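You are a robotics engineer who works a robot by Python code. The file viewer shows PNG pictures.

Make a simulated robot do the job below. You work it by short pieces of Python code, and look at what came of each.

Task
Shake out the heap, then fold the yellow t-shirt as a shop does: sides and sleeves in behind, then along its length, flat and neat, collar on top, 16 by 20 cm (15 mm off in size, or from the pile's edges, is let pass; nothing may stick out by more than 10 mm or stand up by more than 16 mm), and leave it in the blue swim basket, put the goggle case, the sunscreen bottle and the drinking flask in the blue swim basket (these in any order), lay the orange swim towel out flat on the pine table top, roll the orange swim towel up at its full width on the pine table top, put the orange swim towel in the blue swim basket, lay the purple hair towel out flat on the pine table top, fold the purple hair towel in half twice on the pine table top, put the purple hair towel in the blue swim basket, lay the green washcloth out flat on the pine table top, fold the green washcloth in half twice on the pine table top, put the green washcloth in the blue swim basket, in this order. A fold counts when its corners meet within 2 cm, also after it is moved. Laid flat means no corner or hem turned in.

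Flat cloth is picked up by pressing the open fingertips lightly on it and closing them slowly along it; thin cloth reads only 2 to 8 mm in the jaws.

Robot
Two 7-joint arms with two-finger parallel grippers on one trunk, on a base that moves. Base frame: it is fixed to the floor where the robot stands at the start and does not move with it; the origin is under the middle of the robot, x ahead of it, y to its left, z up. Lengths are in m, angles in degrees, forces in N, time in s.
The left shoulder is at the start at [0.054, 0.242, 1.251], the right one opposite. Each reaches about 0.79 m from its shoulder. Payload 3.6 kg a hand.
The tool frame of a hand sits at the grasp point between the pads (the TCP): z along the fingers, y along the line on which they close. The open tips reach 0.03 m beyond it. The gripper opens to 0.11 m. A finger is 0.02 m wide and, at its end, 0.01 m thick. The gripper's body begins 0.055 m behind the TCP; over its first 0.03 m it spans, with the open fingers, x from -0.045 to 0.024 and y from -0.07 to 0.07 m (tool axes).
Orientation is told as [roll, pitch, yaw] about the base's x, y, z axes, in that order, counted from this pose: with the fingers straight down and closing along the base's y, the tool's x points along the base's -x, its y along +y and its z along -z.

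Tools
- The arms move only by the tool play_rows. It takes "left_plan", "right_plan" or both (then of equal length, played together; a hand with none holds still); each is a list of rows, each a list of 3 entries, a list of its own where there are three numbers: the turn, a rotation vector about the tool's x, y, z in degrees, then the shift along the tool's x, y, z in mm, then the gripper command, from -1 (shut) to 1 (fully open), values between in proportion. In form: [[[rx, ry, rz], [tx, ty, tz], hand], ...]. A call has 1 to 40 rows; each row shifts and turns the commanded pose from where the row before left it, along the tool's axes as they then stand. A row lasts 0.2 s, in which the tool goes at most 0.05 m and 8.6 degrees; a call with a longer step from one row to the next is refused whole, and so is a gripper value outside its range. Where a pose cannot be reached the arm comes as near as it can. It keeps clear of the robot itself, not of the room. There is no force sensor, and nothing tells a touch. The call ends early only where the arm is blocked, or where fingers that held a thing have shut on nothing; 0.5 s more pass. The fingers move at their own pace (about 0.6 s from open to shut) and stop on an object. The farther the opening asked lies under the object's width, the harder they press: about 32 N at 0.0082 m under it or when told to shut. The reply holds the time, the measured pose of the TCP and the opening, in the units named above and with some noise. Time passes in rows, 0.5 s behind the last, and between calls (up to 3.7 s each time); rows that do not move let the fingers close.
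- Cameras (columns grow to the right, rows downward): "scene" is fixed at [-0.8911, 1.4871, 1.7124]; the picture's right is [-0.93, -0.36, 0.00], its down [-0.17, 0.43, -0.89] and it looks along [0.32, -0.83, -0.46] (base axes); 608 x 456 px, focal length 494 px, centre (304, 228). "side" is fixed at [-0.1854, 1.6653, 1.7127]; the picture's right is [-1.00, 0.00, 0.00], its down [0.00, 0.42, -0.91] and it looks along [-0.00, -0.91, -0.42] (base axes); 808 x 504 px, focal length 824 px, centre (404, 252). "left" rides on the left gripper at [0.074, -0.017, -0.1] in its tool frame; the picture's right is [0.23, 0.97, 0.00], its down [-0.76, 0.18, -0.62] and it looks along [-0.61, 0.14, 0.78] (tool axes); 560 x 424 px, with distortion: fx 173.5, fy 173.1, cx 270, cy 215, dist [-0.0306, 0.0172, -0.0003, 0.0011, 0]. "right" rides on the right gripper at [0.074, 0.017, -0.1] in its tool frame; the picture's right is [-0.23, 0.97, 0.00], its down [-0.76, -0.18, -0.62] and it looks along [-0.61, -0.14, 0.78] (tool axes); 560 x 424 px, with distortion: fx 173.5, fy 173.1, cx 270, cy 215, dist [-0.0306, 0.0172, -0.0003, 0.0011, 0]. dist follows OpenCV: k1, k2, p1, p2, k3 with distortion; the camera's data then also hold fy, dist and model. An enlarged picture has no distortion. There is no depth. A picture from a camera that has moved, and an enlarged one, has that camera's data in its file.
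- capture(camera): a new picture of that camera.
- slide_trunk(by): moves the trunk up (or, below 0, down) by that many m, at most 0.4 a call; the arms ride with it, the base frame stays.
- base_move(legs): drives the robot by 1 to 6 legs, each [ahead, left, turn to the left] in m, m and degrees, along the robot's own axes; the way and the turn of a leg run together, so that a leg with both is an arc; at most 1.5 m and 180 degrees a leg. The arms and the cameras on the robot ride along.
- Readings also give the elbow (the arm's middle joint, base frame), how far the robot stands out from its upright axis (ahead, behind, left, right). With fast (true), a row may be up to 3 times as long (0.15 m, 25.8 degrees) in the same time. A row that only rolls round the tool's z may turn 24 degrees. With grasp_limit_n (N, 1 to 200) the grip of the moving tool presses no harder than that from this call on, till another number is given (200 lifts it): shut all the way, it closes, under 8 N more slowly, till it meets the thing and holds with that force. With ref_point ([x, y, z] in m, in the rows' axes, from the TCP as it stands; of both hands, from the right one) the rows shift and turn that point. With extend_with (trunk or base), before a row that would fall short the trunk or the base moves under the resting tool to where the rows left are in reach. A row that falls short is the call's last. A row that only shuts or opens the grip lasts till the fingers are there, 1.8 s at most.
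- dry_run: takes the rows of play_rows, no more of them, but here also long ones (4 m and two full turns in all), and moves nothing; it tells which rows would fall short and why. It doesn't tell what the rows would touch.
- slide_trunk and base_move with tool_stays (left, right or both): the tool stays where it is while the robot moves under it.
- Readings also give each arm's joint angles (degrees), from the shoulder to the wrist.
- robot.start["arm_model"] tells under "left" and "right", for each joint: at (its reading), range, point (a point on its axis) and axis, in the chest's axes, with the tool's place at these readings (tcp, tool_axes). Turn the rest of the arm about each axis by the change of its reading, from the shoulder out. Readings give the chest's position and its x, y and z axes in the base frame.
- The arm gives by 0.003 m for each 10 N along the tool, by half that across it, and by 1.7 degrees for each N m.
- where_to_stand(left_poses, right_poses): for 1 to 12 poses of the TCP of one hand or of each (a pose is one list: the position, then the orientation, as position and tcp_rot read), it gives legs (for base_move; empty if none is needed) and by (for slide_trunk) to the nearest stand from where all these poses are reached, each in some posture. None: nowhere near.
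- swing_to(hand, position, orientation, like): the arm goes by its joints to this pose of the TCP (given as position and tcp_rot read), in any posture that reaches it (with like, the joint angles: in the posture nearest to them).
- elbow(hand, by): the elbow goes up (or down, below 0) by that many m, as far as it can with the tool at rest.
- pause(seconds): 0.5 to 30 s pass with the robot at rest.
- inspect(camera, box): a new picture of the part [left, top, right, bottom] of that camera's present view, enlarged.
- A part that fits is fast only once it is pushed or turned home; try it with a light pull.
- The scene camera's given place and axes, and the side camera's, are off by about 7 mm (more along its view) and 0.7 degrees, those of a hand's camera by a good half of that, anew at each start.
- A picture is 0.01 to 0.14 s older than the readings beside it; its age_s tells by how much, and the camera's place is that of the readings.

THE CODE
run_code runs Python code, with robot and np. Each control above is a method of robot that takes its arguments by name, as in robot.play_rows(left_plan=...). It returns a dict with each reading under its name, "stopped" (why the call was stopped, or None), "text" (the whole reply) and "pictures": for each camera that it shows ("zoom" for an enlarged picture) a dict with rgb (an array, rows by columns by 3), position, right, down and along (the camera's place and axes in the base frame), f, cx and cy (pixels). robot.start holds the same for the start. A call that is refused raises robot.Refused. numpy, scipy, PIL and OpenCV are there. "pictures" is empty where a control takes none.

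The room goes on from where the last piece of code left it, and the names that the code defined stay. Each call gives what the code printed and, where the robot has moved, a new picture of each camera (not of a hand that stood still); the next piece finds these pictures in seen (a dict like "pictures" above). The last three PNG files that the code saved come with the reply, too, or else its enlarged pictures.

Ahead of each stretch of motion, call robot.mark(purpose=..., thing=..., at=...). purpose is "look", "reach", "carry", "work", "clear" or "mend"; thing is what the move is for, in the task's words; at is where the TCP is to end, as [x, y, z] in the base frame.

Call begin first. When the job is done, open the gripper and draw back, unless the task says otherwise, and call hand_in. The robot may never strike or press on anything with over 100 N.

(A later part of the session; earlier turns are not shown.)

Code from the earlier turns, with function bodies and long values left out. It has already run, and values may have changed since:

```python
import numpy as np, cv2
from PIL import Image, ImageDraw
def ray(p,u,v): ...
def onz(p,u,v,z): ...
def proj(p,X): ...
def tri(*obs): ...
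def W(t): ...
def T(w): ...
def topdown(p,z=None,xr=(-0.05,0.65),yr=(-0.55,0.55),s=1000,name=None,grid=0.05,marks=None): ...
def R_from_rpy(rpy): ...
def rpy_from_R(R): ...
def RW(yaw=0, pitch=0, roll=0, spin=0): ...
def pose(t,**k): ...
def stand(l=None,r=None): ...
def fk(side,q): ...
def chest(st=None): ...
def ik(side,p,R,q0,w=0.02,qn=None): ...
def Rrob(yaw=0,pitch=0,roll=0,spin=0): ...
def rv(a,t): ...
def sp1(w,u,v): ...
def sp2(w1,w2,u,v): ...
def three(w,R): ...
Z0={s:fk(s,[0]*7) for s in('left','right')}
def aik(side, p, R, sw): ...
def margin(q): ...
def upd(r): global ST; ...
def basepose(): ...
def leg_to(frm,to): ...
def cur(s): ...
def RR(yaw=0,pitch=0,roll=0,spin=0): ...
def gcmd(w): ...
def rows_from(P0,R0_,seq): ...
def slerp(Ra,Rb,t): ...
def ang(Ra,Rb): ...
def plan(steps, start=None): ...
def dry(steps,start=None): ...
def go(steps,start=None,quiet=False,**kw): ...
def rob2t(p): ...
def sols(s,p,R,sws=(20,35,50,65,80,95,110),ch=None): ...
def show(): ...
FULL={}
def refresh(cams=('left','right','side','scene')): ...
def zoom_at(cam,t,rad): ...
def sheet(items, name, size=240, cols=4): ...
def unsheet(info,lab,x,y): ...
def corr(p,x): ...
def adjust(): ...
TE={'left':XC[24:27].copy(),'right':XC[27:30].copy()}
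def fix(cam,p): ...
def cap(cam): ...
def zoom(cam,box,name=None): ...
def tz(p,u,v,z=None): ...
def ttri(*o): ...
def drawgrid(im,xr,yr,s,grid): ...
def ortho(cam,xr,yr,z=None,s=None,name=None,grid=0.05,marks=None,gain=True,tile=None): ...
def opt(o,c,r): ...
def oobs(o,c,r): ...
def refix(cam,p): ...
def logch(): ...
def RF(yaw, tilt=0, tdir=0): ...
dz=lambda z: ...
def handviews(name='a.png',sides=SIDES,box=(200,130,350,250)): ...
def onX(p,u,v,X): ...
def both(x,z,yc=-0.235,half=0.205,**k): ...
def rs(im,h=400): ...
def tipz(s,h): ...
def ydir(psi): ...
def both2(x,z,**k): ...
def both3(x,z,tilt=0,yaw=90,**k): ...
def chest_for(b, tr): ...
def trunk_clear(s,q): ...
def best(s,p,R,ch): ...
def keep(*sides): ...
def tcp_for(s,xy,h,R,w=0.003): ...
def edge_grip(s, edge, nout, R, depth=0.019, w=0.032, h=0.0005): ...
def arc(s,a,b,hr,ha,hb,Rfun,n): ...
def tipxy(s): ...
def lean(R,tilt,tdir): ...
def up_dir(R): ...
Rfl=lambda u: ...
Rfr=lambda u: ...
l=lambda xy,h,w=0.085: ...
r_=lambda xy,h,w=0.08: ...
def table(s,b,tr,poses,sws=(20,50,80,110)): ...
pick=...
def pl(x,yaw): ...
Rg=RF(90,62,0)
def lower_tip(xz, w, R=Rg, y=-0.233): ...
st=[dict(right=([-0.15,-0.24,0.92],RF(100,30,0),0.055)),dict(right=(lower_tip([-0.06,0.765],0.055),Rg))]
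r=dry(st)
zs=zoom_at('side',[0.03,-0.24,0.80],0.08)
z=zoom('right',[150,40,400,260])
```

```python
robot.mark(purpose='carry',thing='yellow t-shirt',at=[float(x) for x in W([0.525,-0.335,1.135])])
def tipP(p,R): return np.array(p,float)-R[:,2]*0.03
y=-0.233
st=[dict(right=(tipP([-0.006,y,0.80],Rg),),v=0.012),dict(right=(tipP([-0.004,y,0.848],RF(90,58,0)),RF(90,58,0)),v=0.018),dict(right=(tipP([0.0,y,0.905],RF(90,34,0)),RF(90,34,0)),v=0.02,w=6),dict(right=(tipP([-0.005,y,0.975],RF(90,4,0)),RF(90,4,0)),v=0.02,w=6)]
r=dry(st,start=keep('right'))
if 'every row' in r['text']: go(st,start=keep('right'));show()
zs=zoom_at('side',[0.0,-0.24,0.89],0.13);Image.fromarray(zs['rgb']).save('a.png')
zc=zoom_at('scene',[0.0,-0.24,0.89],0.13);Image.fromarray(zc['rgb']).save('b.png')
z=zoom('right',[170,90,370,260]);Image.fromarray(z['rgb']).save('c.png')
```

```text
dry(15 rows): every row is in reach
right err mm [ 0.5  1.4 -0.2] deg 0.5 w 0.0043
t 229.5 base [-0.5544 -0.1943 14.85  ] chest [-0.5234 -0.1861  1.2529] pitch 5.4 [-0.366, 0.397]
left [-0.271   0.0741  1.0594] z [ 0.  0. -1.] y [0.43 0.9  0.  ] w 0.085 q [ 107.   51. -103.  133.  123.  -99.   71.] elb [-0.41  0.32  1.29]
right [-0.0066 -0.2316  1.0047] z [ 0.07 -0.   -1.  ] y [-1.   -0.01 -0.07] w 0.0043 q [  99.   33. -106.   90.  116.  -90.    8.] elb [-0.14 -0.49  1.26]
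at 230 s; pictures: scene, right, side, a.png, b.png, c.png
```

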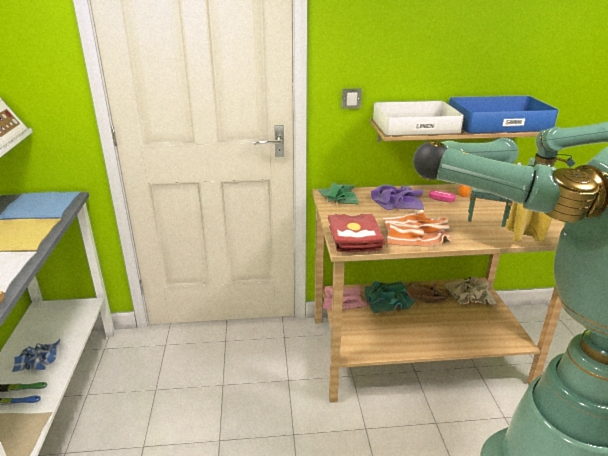

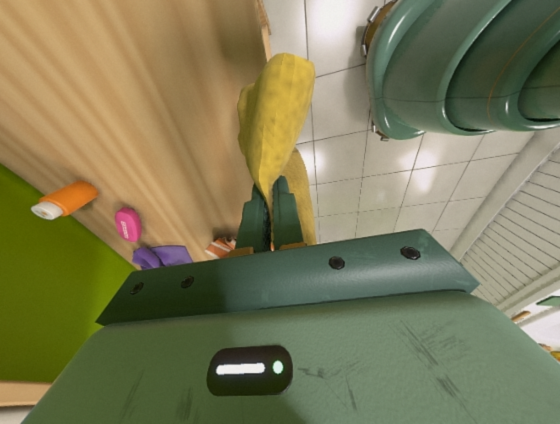

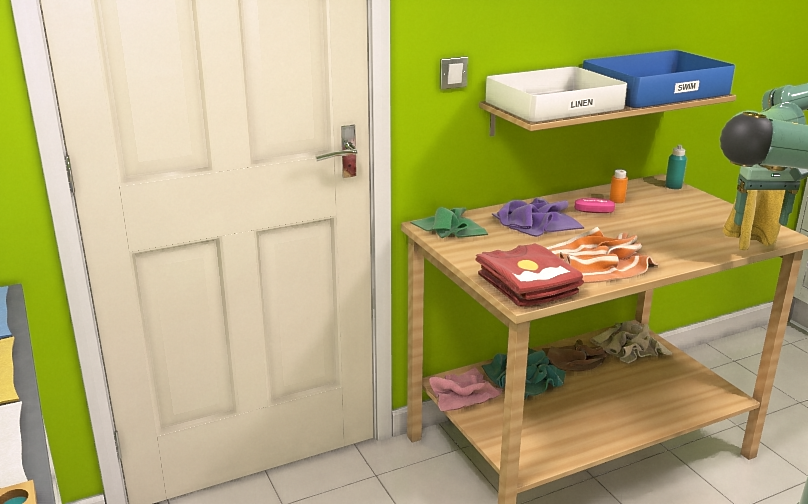

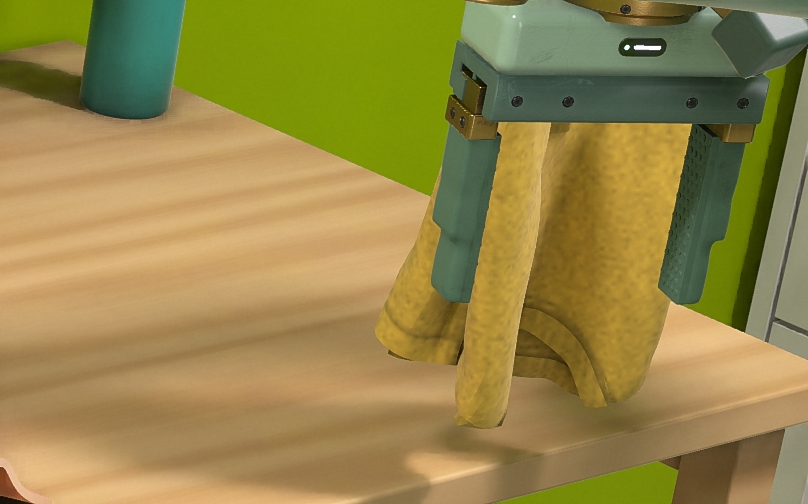

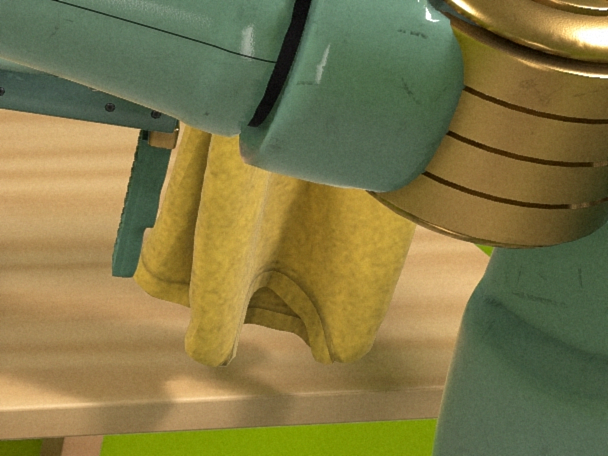

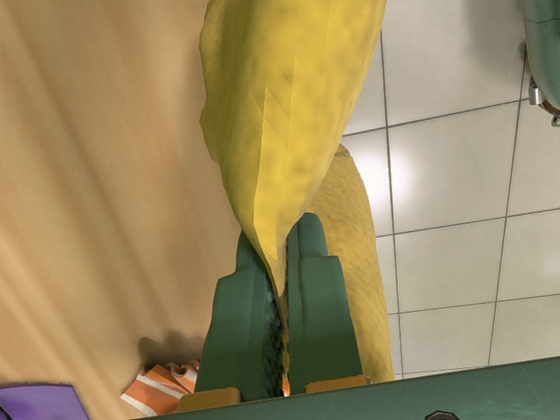

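```python
upd(robot.slide_trunk(by=0.23));logch();show()
zs=zoom_at('side',[0.0,-0.24,1.12],0.13);Image.fromarray(zs['rgb']).save('a.png')
zc=zoom_at('scene',[0.0,-0.24,1.12],0.13);Image.fromarray(zc['rgb']).save('b.png')
z=zoom('right',[170,30,400,260]);Image.fromarray(z['rgb']).save('c.png')
```

```text
(-0.596, array([ 0.0009, -0.0001,  1.4824]), np.float64(0.0))
t 234.1 base [-0.5544 -0.1943 14.85  ] chest [-0.5535 -0.1944  1.4824] pitch 0.0 [-0.596, 0.167]
left [-0.2709  0.0741  1.2893] z [ 0.  0. -1.] y [0.43 0.9  0.  ] w 0.085 q [ 104.   48. -107.  126.  123.  -95.   64.] elb [-0.43  0.31  1.53]
right [-0.0063 -0.2317  1.234 ] z [ 0.07 -0.   -1.  ] y [-1.   -0.01 -0.07] w 0.0043 q [  85.   30.  -92.   81.  113. -100.    6.] elb [-0.17 -0.48  1.45]
at 235 s; pictures: scene, right, left, side, a.png, b.png, c.png
```

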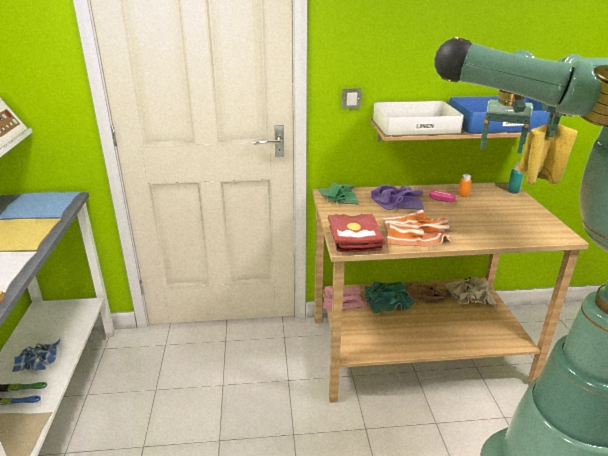

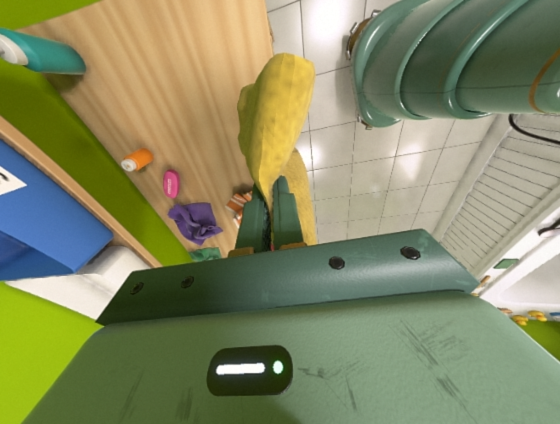

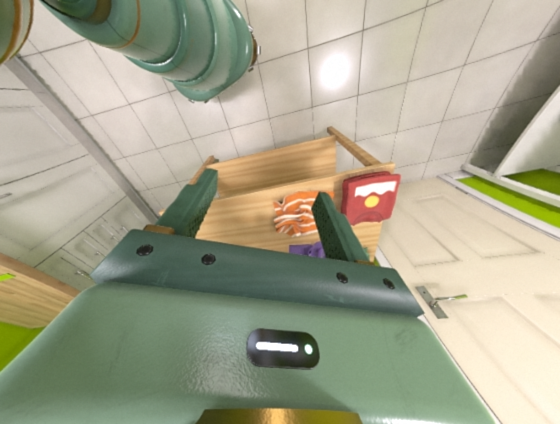

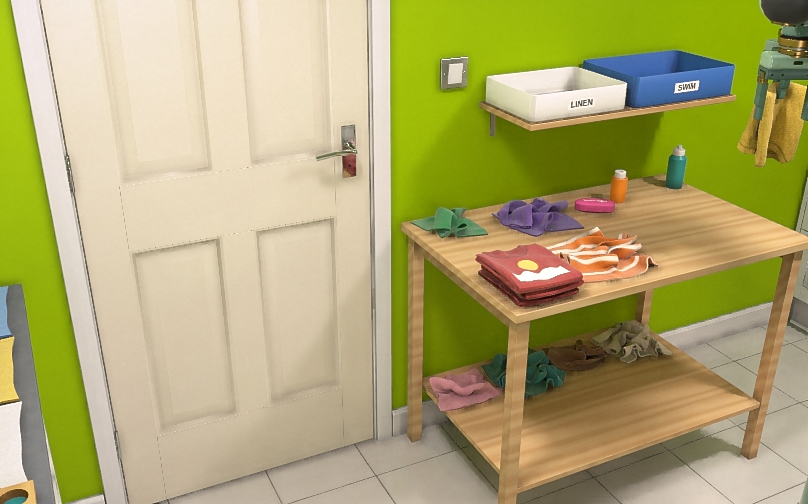

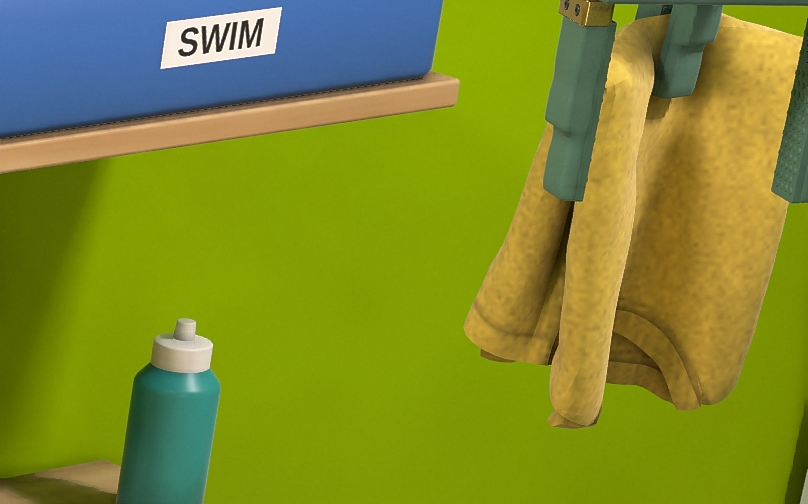

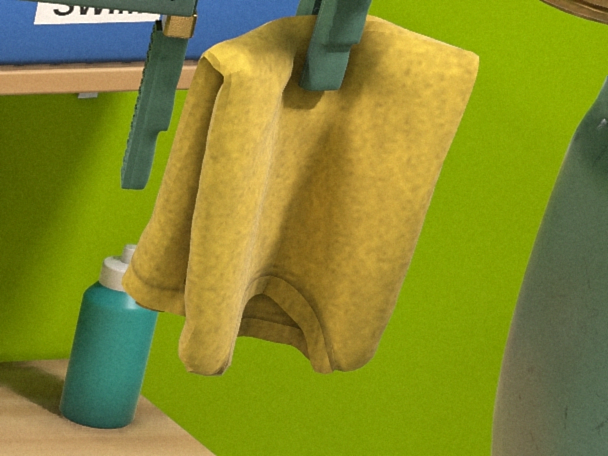

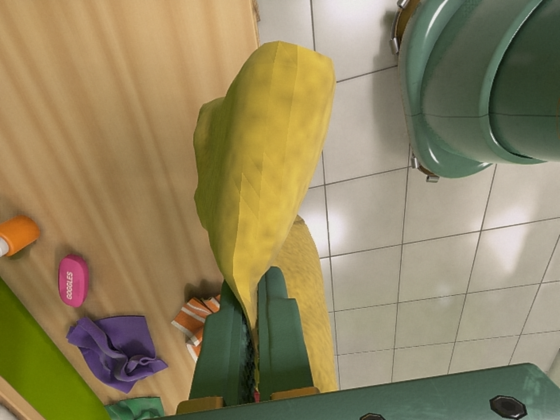

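```python
def simlegs(b,legs):
    out=[];b=np.array(b,float)
    for a,l_,th in legs:
        for i in range(30):
            h=np.radians(b[2]+th/60);b=b+[(a*np.cos(h)-l_*np.sin(h))/30,(a*np.sin(h)+l_*np.cos(h))/30,th/30];out.append(b.copy())
    return np.array(out)
def base_clear(path):
    def d(p): return np.hypot(max(0.0-p[0],0,p[0]-0.62),max(-0.5-p[1],0,p[1]-0.5))
    m=1
    for b in path:
        for a in (60,-60,180): h=np.radians(b[2]+a);m=min(m,d([b[0]+0.21*np.cos(h),b[1]+0.21*np.sin(h)])-0.09)
        m=min(m,d(b[:2])-0.225)
    return m
def drive(wps,**k):
    b=basepose();legs=[];p=b
    for w in wps: legs.append(leg_to(p,w));p=w
    c=base_clear(simlegs(b,legs));print('clearance',round(c,3))
    if c<0.008: print('NOT DRIVEN');return None
    r=upd(robot.base_move(legs=legs,**k));show();return r
r=drive([[-0.40,-0.72,60],[-0.04,-0.765,85]])
if r is not None:
    upd(robot.slide_trunk(by=0.08));logch();show()
```

```text
clearance 0.043
t 241.2 base [-0.0361 -0.7703 84.55  ] chest [-0.0356 -0.7677  1.4824] pitch 0.0 [-0.596, 0.167]
left [-0.1915 -0.4104  1.2899] z [-0.  0. -1.] y [-0.7   0.71  0.01] w 0.085 q [ 105.   48. -107.  126.  123.  -95.   64.] elb [-0.47 -0.48  1.53]
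right [ 0.1864 -0.266   1.2338] z [ 0.03  0.06 -1.  ] y [-0.34 -0.94 -0.07] w 0.0043 q [  85.   30.  -92.   80.  113. -100.    6.] elb [ 0.36 -0.5   1.45]
(-0.676, array([-0.0017,  0.0005,  1.5626]), np.float64(0.0))
t 242.9 base [-0.0361 -0.7703 84.55  ] chest [-0.0378 -0.7697  1.5626] pitch 0.0 [-0.676, 0.087]
left [-0.1929 -0.4103  1.369 ] z [ 0.  0. -1.] y [-0.7   0.71  0.  ] w 0.085 q [ 105.   48. -108.  125.  122.  -94.   64.] elb [-0.47 -0.49  1.61]
right [ 0.1847 -0.2662  1.3134] z [ 0.03  0.06 -1.  ] y [-0.34 -0.94 -0.07] w 0.0043 q [  80.   30.  -85.   80.  111. -105.    7.] elb [ 0.36 -0.51  1.52]
at 243 s; pictures: scene, right, left, side
```

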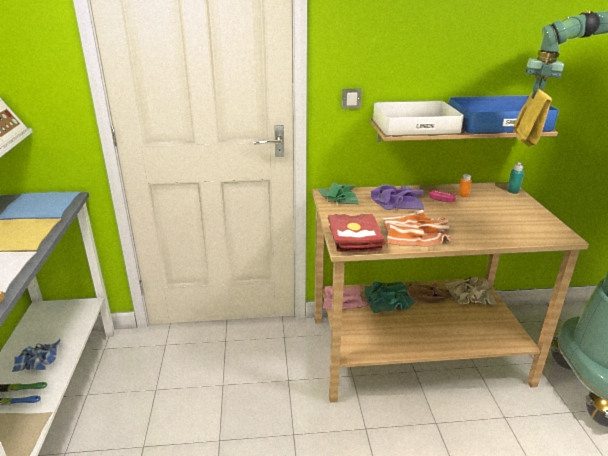

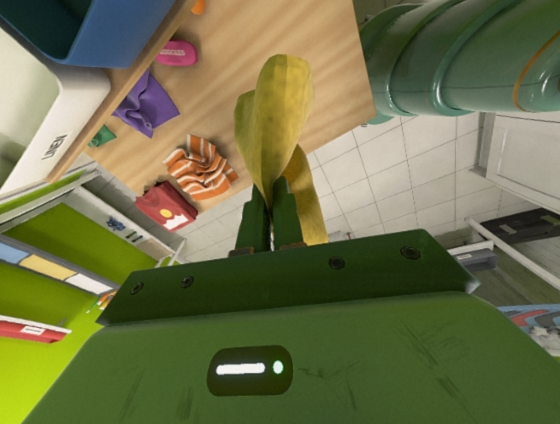

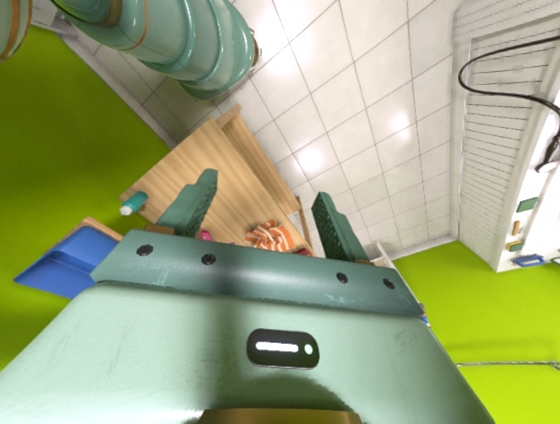

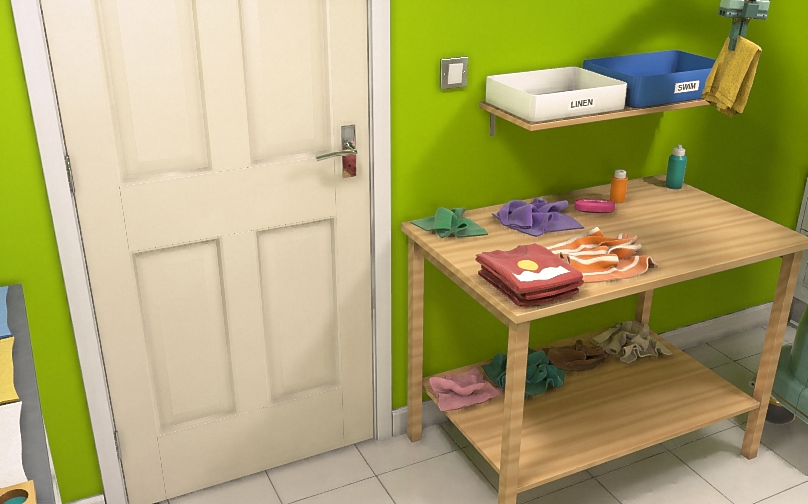

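```python
st=[dict(right=([0.24,-0.29,1.43],RF(100,0,90)),v=0.025,w=7),dict(right=([0.40,-0.28,1.43],RF(35,5,90)),v=0.025,w=7),dict(right=([0.515,-0.26,1.42],RF(0,22,90)),v=0.02,w=6)]
lay=[dict(right=([0.525,-0.225,1.31],RF(0,32,90))),dict(right=([0.525,-0.29,1.22],RF(0,48,90))),dict(right=([0.525,-0.335,1.135],RF(0,55,90)))]
r=dry(st+lay)
if 'every row' in r['text']: go(st);show()
zc=zoom_at('scene',[0.5,-0.28,1.27],0.17);Image.fromarray(zc['rgb']).save('a.png')
zs=zoom_at('side',[0.5,-0.28,1.27],0.15);Image.fromarray(zs['rgb']).save('b.png')
orr=ortho('right',(0.33,0.66),(-0.54,-0.06),z=1.104,name='c.png',grid=0.02)
```

```text
dry(35 rows): every row is in reach
right err mm [-0.1 -0.   0.7] deg 0.1 w 0.0043
t 250.3 base [-0.0361 -0.7703 84.55  ] chest [-0.0372 -0.7706  1.5626] pitch 0.0 [-0.676, 0.087]
left [-0.1925 -0.4111  1.3701] z [-0.  0. -1.] y [-0.7   0.71  0.  ] w 0.085 q [ 105.   48. -108.  125.  122.  -94.   64.] elb [-0.47 -0.49  1.61]
right [ 0.5149 -0.26    1.4207] z [ 0.    0.38 -0.93] y [0.   0.93 0.38] w 0.0043 q [ 99.  60. -98.  64. 118. -82. 112.] elb [ 0.48 -0.62  1.59]
c.png right scale 2000 cam at [ 0.445 -0.282  1.517]
at 252 s; pictures: scene, right, side, a.png, b.png, c.png
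```

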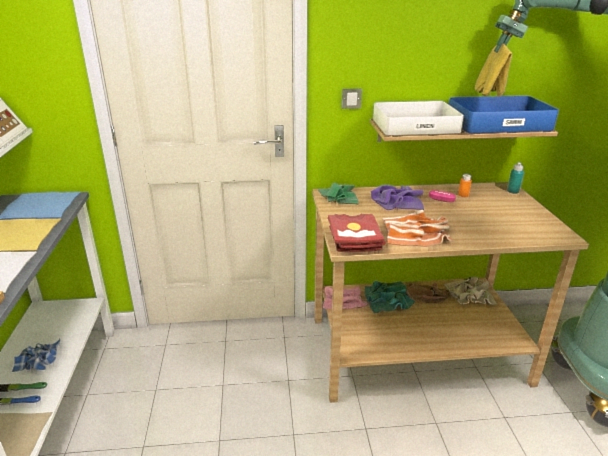

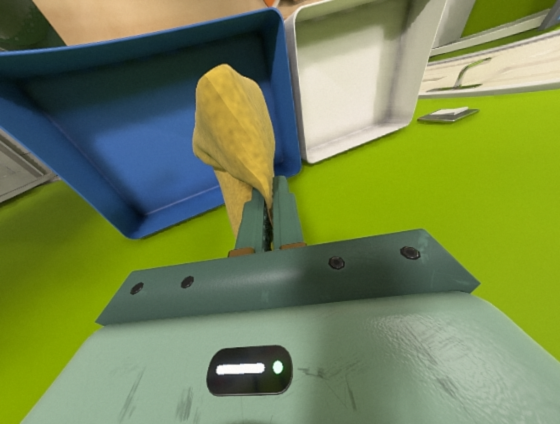

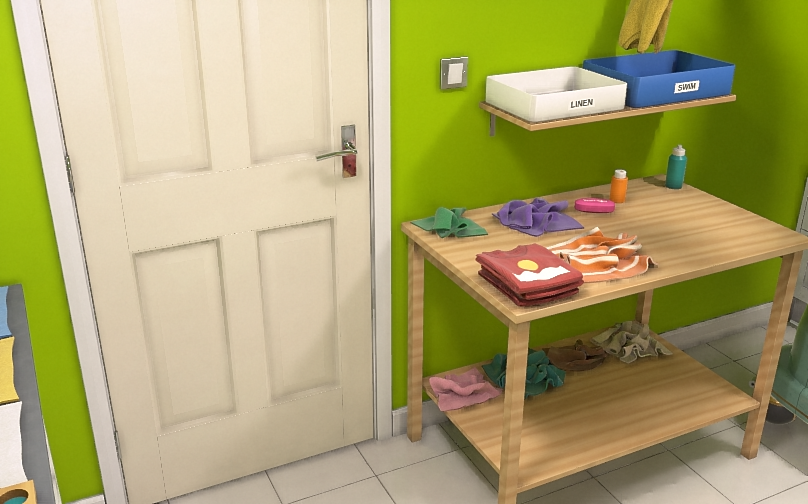

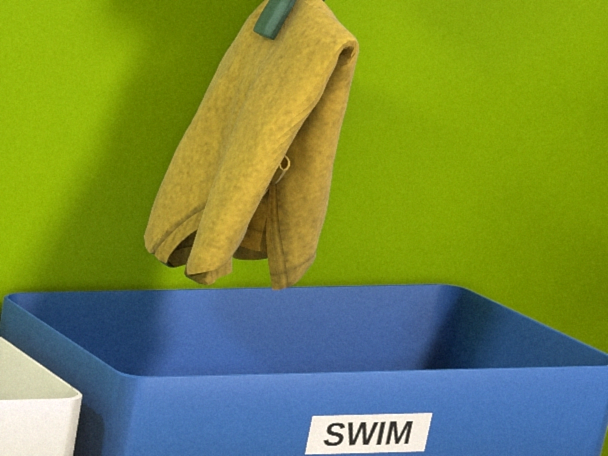

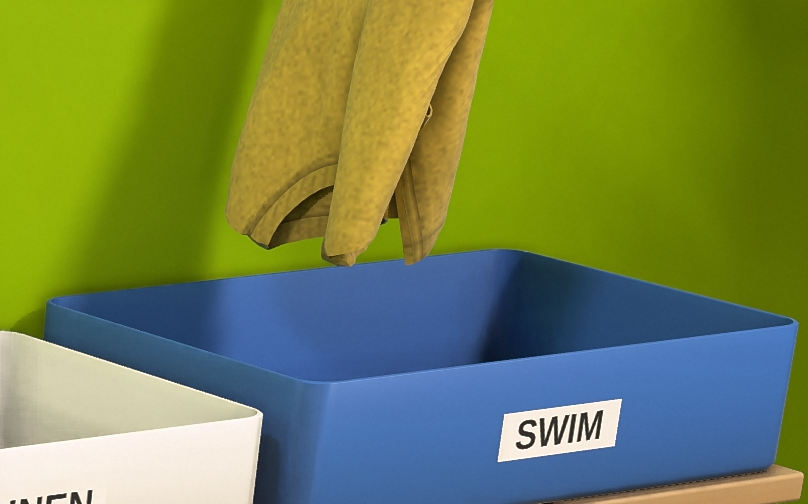

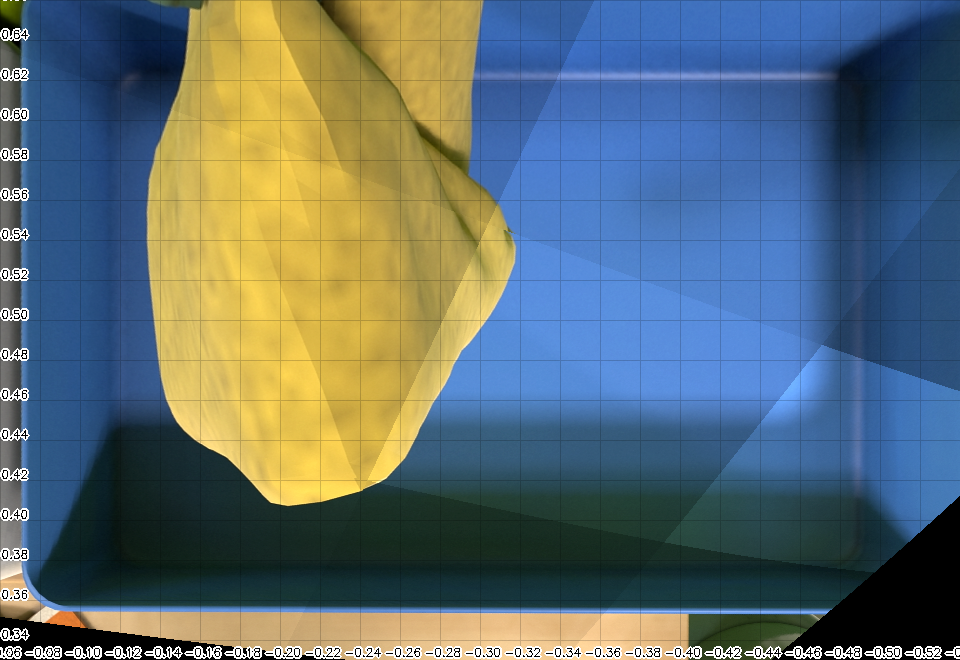

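```python
import inspect as _insp
show()
```

```text
t 250.3 base [-0.0361 -0.7703 84.55  ] chest [-0.0372 -0.7706  1.5626] pitch 0.0 [-0.676, 0.087]
left [-0.1925 -0.4111  1.3701] z [-0.  0. -1.] y [-0.7   0.71  0.  ] w 0.085 q [ 105.   48. -108.  125.  122.  -94.   64.] elb [-0.47 -0.49  1.61]
right [ 0.5149 -0.26    1.4207] z [ 0.    0.38 -0.93] y [0.   0.93 0.38] w 0.0043 q [ 99.  60. -98.  64. 118. -82. 112.] elb [ 0.48 -0.62  1.59]
at 252 s; pictures: none, as the robot has not moved
```

```python
refresh()
p=zoom_at('side',[0.5,-0.28,1.25],0.25);Image.fromarray(p['rgb']).save('a.png')
p=zoom_at('scene',[0.5,-0.28,1.25],0.25);Image.fromarray(p['rgb']).save('b.png')
Image.fromarray(FULL['right']['rgb']).resize((1120,848)).save('c.png')
```

```text
at 252 s; pictures: a.png, b.png, c.png
```

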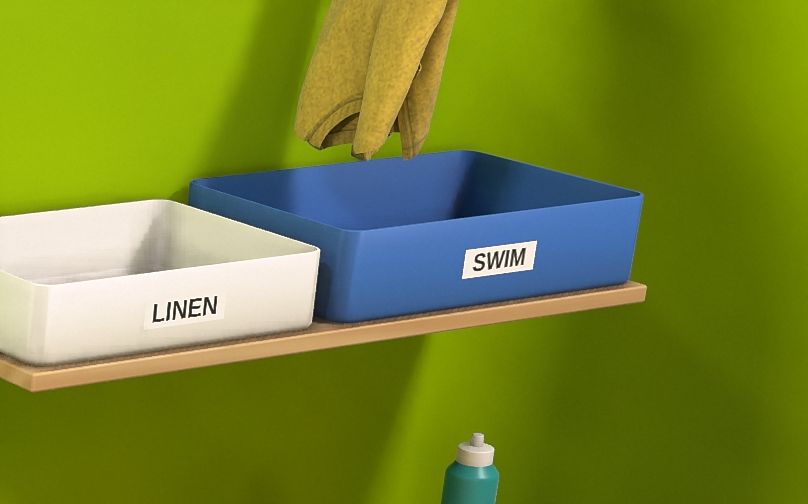

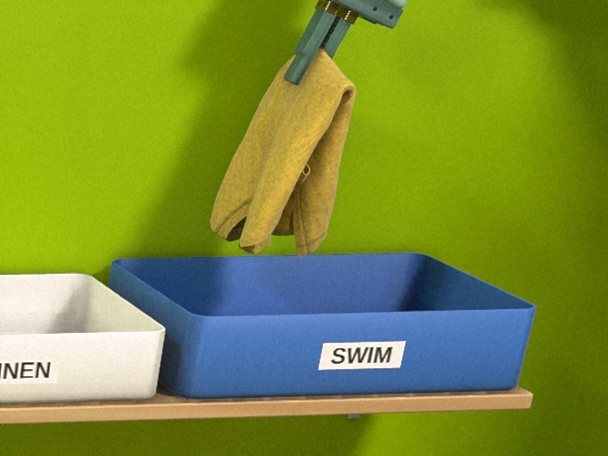

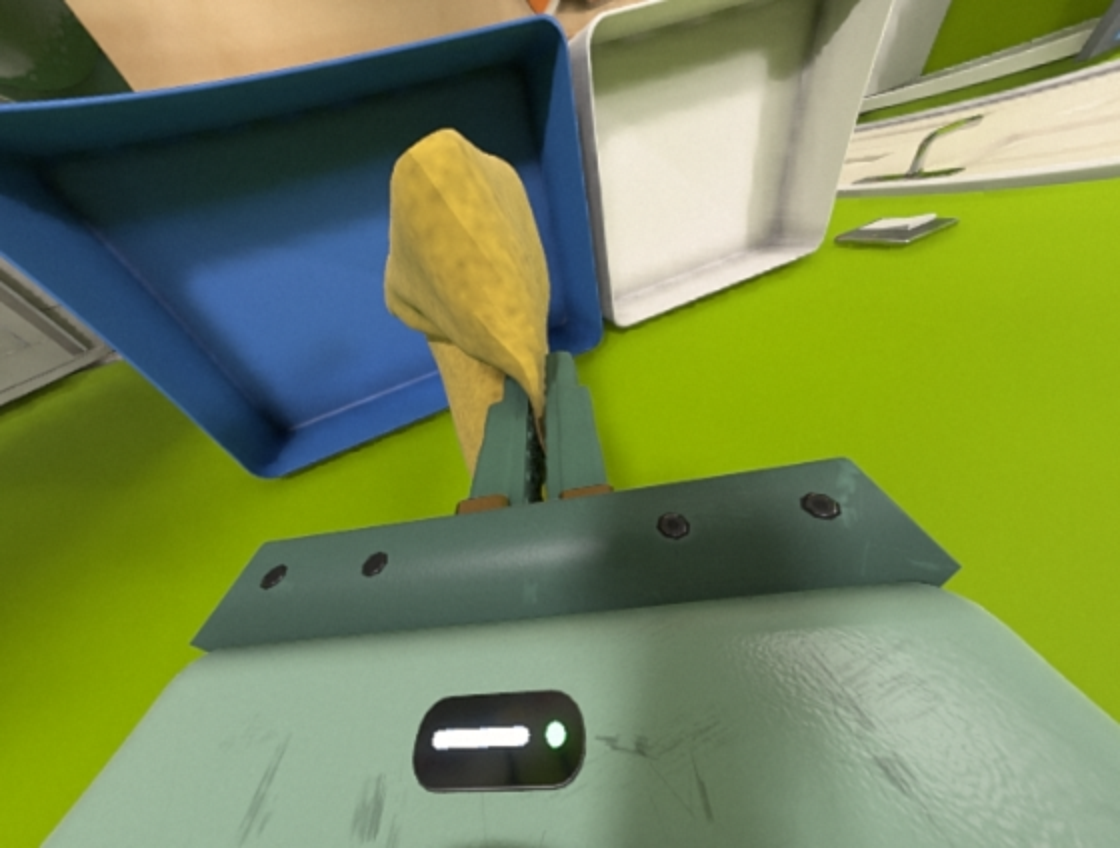

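```python
robot.mark(purpose='carry',thing='yellow t-shirt',at=W([0.525,-0.335,1.135]).tolist())
s1=[dict(right=([0.522,-0.245,1.325],RF(0,45,90)),v=0.025,w=6)]
rr=dry(s1+[dict(right=([0.525,-0.31,1.22],RF(0,52,90))),dict(right=([0.525,-0.335,1.135],RF(0,55,90)))])
```

```text
dry(11 rows): every row is in reach
at 252 s; pictures: scene, side
```

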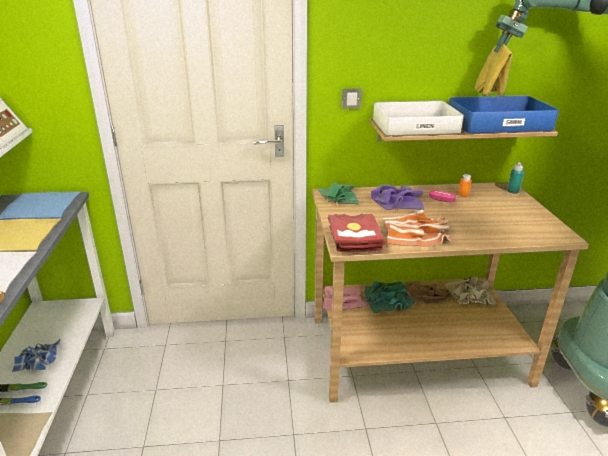

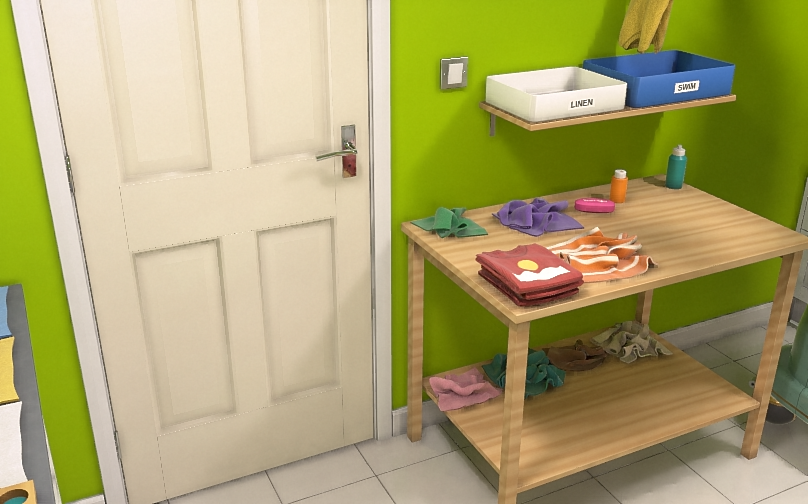

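```python
go(s1);show()
refresh()
p=zoom_at('side',[0.5,-0.25,1.23],0.2);Image.fromarray(p['rgb']).save('a.png')
p=zoom_at('scene',[0.5,-0.25,1.23],0.2);Image.fromarray(p['rgb']).save('b.png')
Image.fromarray(FULL['right']['rgb']).resize((1120,848)).save('c.png')
```

```text
right err mm [-0.2 -0.7  0.2] deg 0.4 w 0.0043
t 253.8 base [-0.0361 -0.7703 84.55  ] chest [-0.0376 -0.7703  1.5626] pitch 0.0 [-0.676, 0.087]
left [-0.193 -0.411  1.37 ] z [-0.  0. -1.] y [-0.7   0.71  0.  ] w 0.085 q [ 105.   48. -108.  125.  122.  -94.   64.] elb [-0.47 -0.49  1.61]
right [ 0.5218 -0.2457  1.3252] z [-0.01  0.71 -0.71] y [0.   0.71 0.71] w 0.0043 q [ 80.  68. -95.  74. 100. -35.  99.] elb [ 0.5  -0.66  1.54]
at 255 s; pictures: scene, right, side, a.png, b.png, c.png
```

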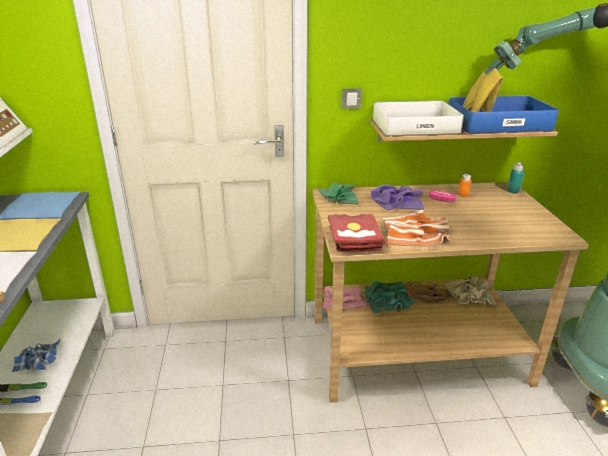

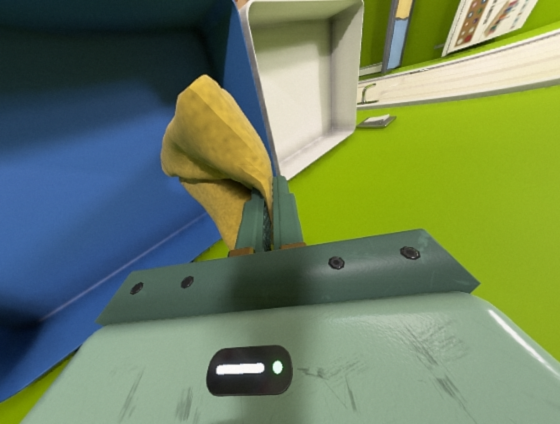

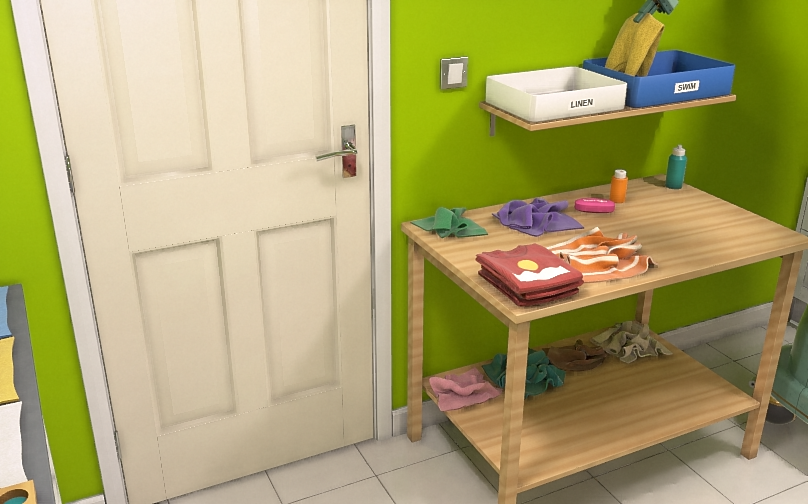

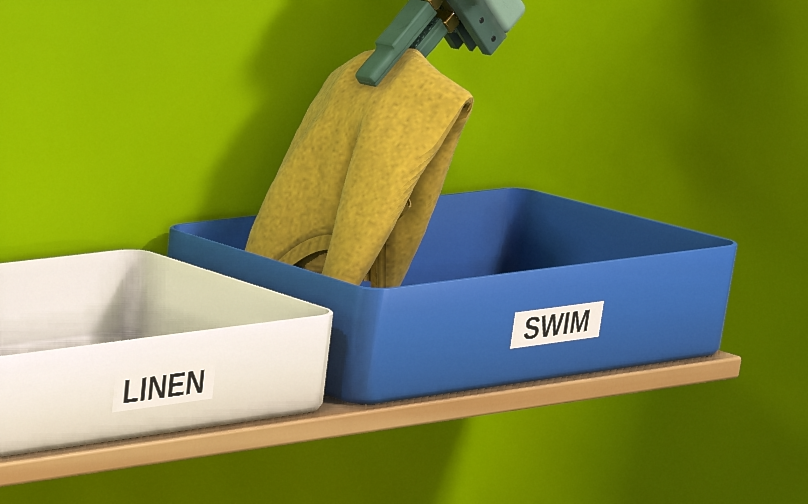

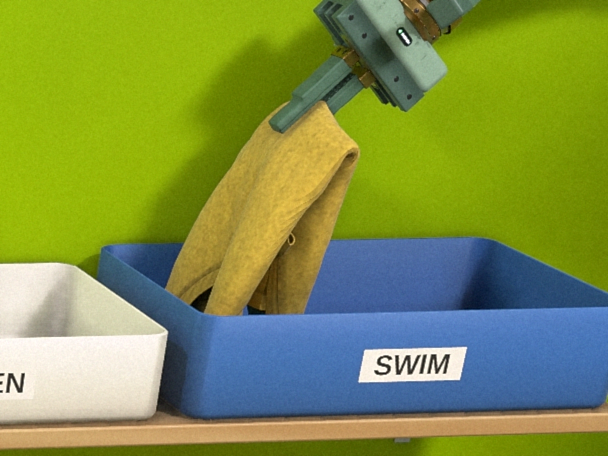

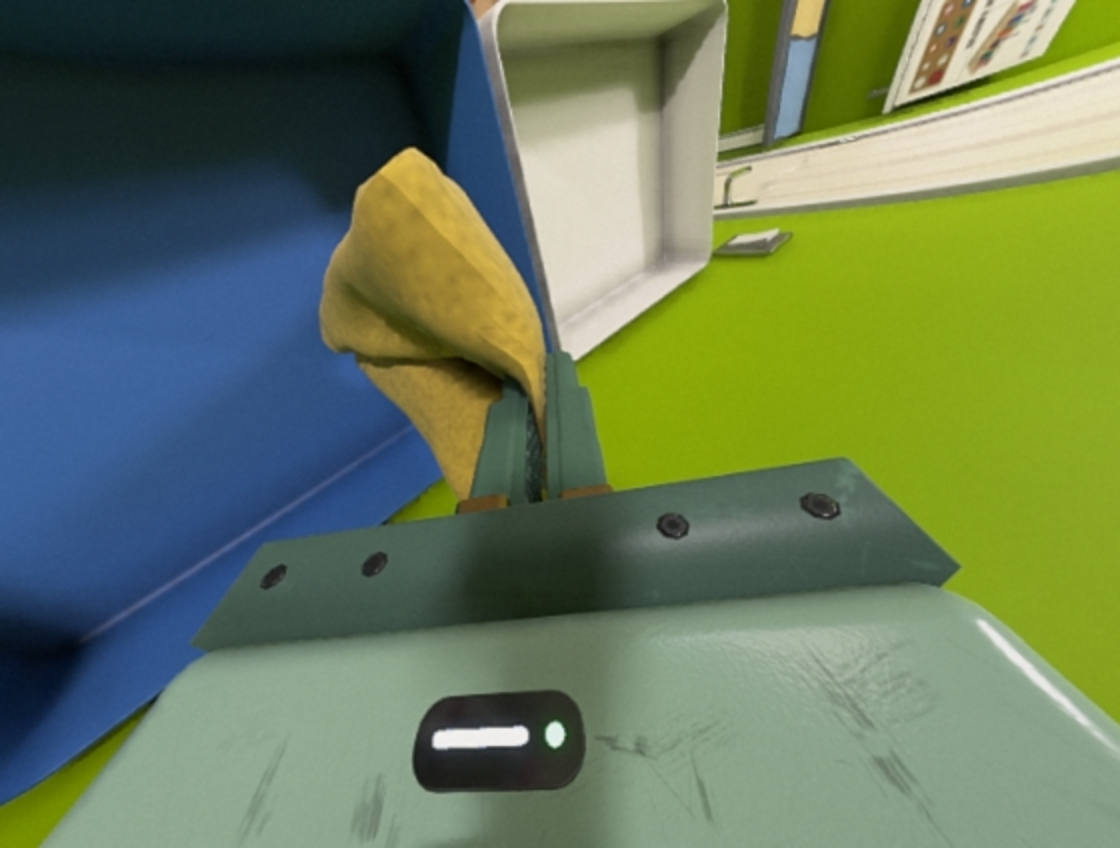

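```python
s2=[dict(right=([0.524,-0.222,1.295],RF(0,50,90)),v=0.02),dict(right=([0.525,-0.265,1.258],RF(0,52,90)),v=0.02),dict(right=([0.525,-0.325,1.205],RF(0,52,90)),v=0.02)]
go(s2);show()
refresh()
p=zoom_at('side',[0.5,-0.25,1.2],0.2);Image.fromarray(p['rgb']).save('a.png')
p=zoom_at('scene',[0.5,-0.25,1.2],0.2);Image.fromarray(p['rgb']).save('b.png')
p=zoom('right',[120,0,440,260],'c.png')
```

```text
right err mm [0.9 0.4 0.8] deg 0.4 w 0.0043
t 258.8 base [-0.0361 -0.7703 84.55  ] chest [-0.0375 -0.7704  1.5623] pitch 0.0 [-0.676, 0.087]
left [-0.1929 -0.4111  1.37  ] z [-0.  0. -1.] y [-0.7   0.71  0.  ] w 0.085 q [ 105.   48. -108.  125.  123.  -94.   64.] elb [-0.47 -0.49  1.61]
right [ 0.5259 -0.3246  1.2058] z [ 0.01  0.79 -0.62] y [-0.    0.62  0.79] w 0.0043 q [ 48.  74. -82.  80.  61.  -5. 116.] elb [ 0.5  -0.71  1.49]
at 259 s; pictures: scene, right, side, a.png, b.png, c.png
```

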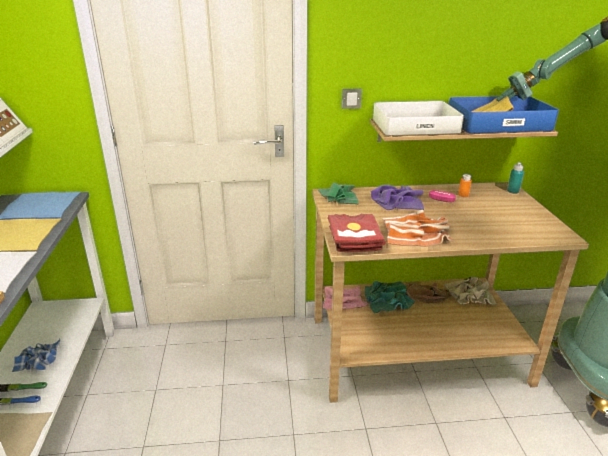

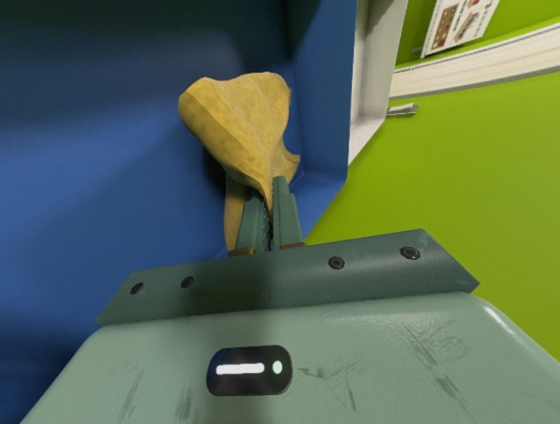

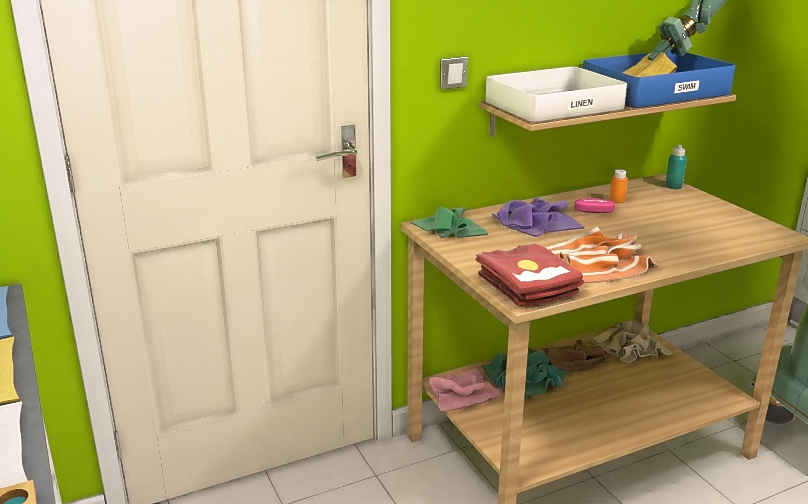

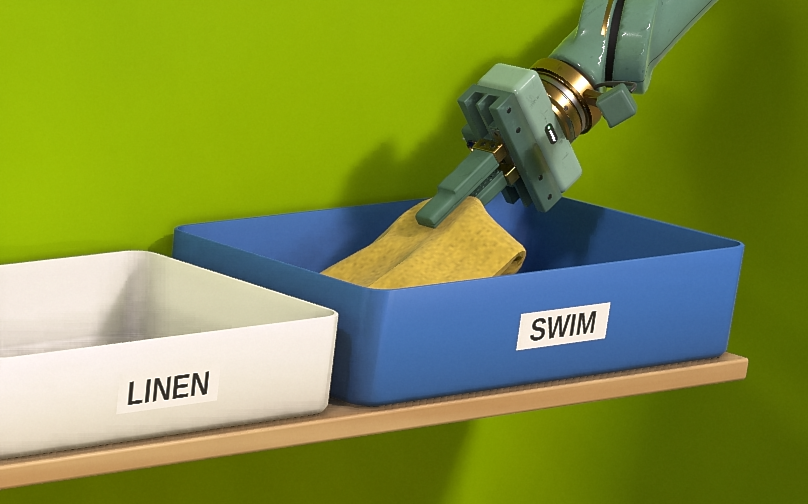

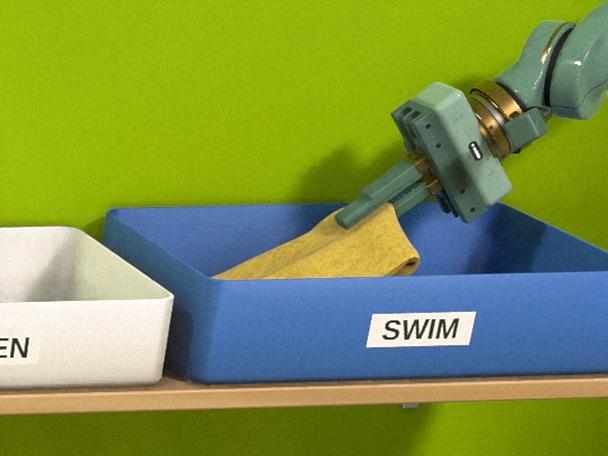

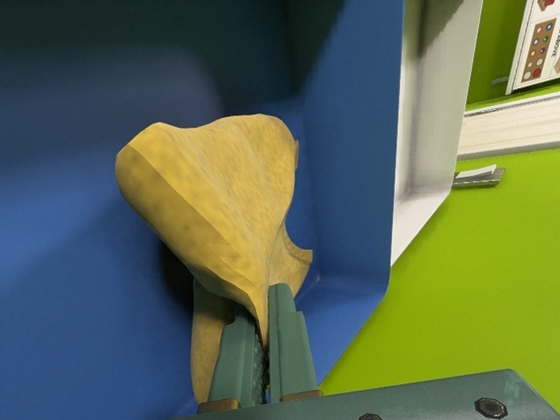

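```python
s3=[dict(right=([0.525,-0.350,1.165],RF(0,50,90)),v=0.02),dict(right=([0.525,-0.348,1.137],RF(0,48,90)),v=0.012)]
rr=dry(s3)
if 'every row' in rr['text']:
    go(s3);show()
    refresh()
    p=zoom_at('side',[0.5,-0.33,1.2],0.2);Image.fromarray(p['rgb']).save('a.png')
    p=zoom('right',[120,0,440,260],'c.png')
```

```text
dry(6 rows): every row is in reach
right err mm [-0.8  0.   0. ] deg 0.3 w 0.0043
t 260.9 base [-0.0361 -0.7703 84.55  ] chest [-0.0375 -0.7707  1.5623] pitch 0.0 [-0.676, 0.087]
left [-0.1929 -0.4114  1.37  ] z [-0.  0. -1.] y [-0.7   0.71  0.  ] w 0.085 q [ 105.   48. -108.  125.  123.  -94.   64.] elb [-0.47 -0.49  1.61]
right [ 0.5242 -0.348   1.137 ] z [-0.    0.74 -0.67] y [0.   0.67 0.74] w 0.0043 q [ 46.  68. -90.  71.  58.   2. 118.] elb [ 0.49 -0.7   1.46]
at 262 s; pictures: scene, right, side, a.png, c.png
```

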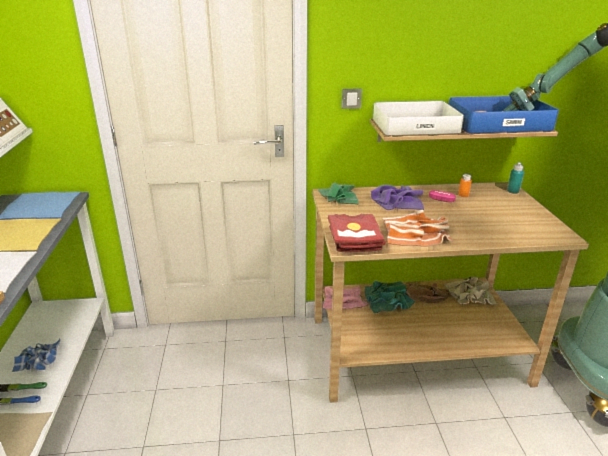

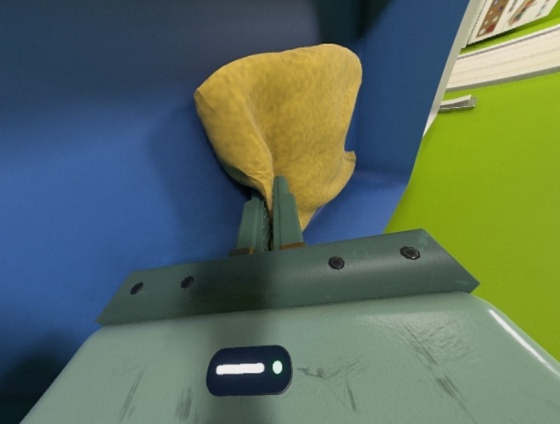

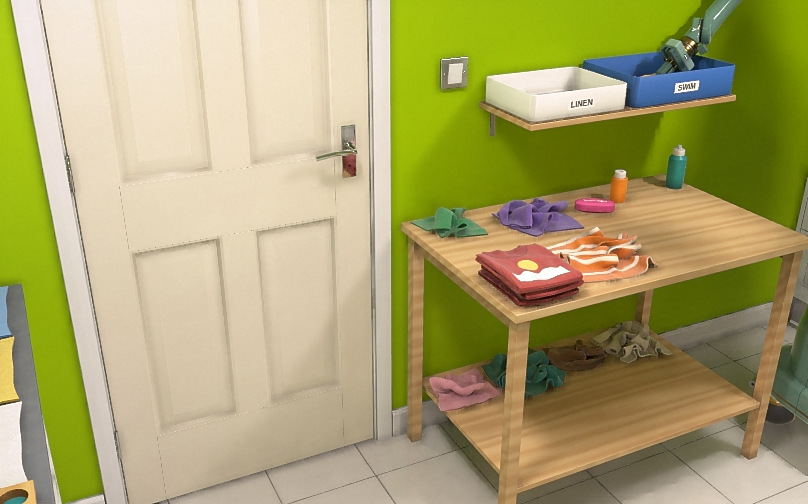

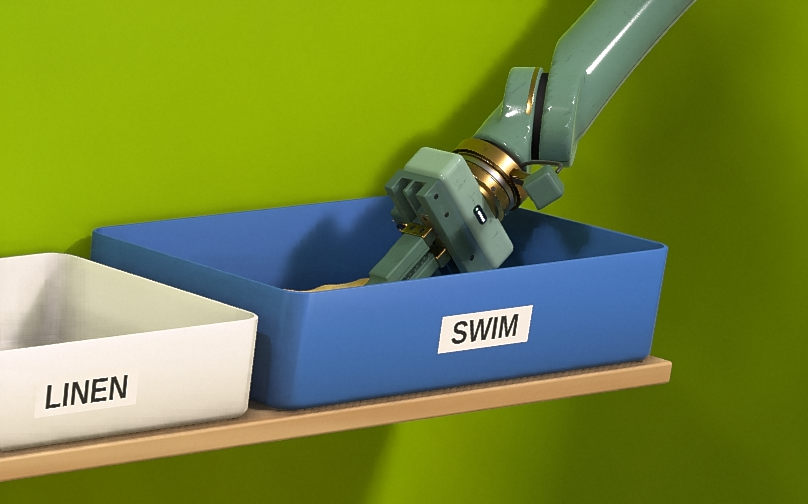

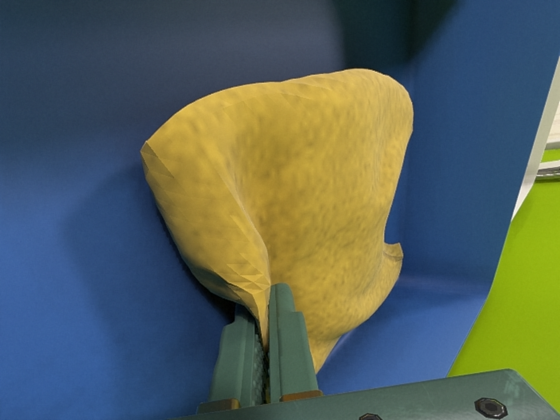

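```python
robot.mark(purpose='clear',thing='yellow t-shirt',at=W([0.53,-0.28,1.25]).tolist())
R48=RF(0,48,90);p0=np.array([0.525,-0.348,1.137]);u=up_dir(R48)
s4=[dict(right=(p0+u*0.007-R48[:,2]*0.003,R48,0.02),n=3),
    dict(right=(p0+u*0.007-R48[:,2]*0.022,RF(0,42,90),0.02),n=2),
    dict(right=([0.525,-0.378,1.182],RF(0,33,90),0.02),n=2),
    dict(right=([0.527,-0.36,1.225],RF(0,25,90),0.02),v=0.03),
    dict(right=([0.53,-0.275,1.255],RF(0,15,90),0.02),v=0.035)]
rr=dry(s4)
if 'every row' in rr['text']:
    go(s4,grasp_limit_n=200);show()
    refresh()
    d=ortho('right',(0.36,0.64),(-0.42,-0.08),z=1.115,name='a.png',grid=0.02)
    p=zoom('right',[150,0,420,230],'c.png')
```

```text
dry(12 rows): every row is in reach
right err mm [-0.   0.7  0. ] deg 0.4 w 0.0202
t 264.7 base [-0.0361 -0.7703 84.55  ] chest [-0.0382 -0.7696  1.5598] pitch 0.0 [-0.676, 0.087]
left [-0.1932 -0.4102  1.3697] z [-0.  0. -1.] y [-0.7   0.72  0.  ] w 0.085 q [ 106.   48. -108.  125.  123.  -94.   64.] elb [-0.47 -0.49  1.61]
right [ 0.53   -0.2743  1.255 ] z [-0.    0.25 -0.97] y [0.   0.97 0.25] w 0.0202 q [  88.   52. -117.   50.  129.  -62.   94.] elb [ 0.45 -0.58  1.54]
a.png right scale 2800 cam at [ 0.461 -0.284  1.354]
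at 265 s; pictures: scene, right, side, a.png, c.png
```

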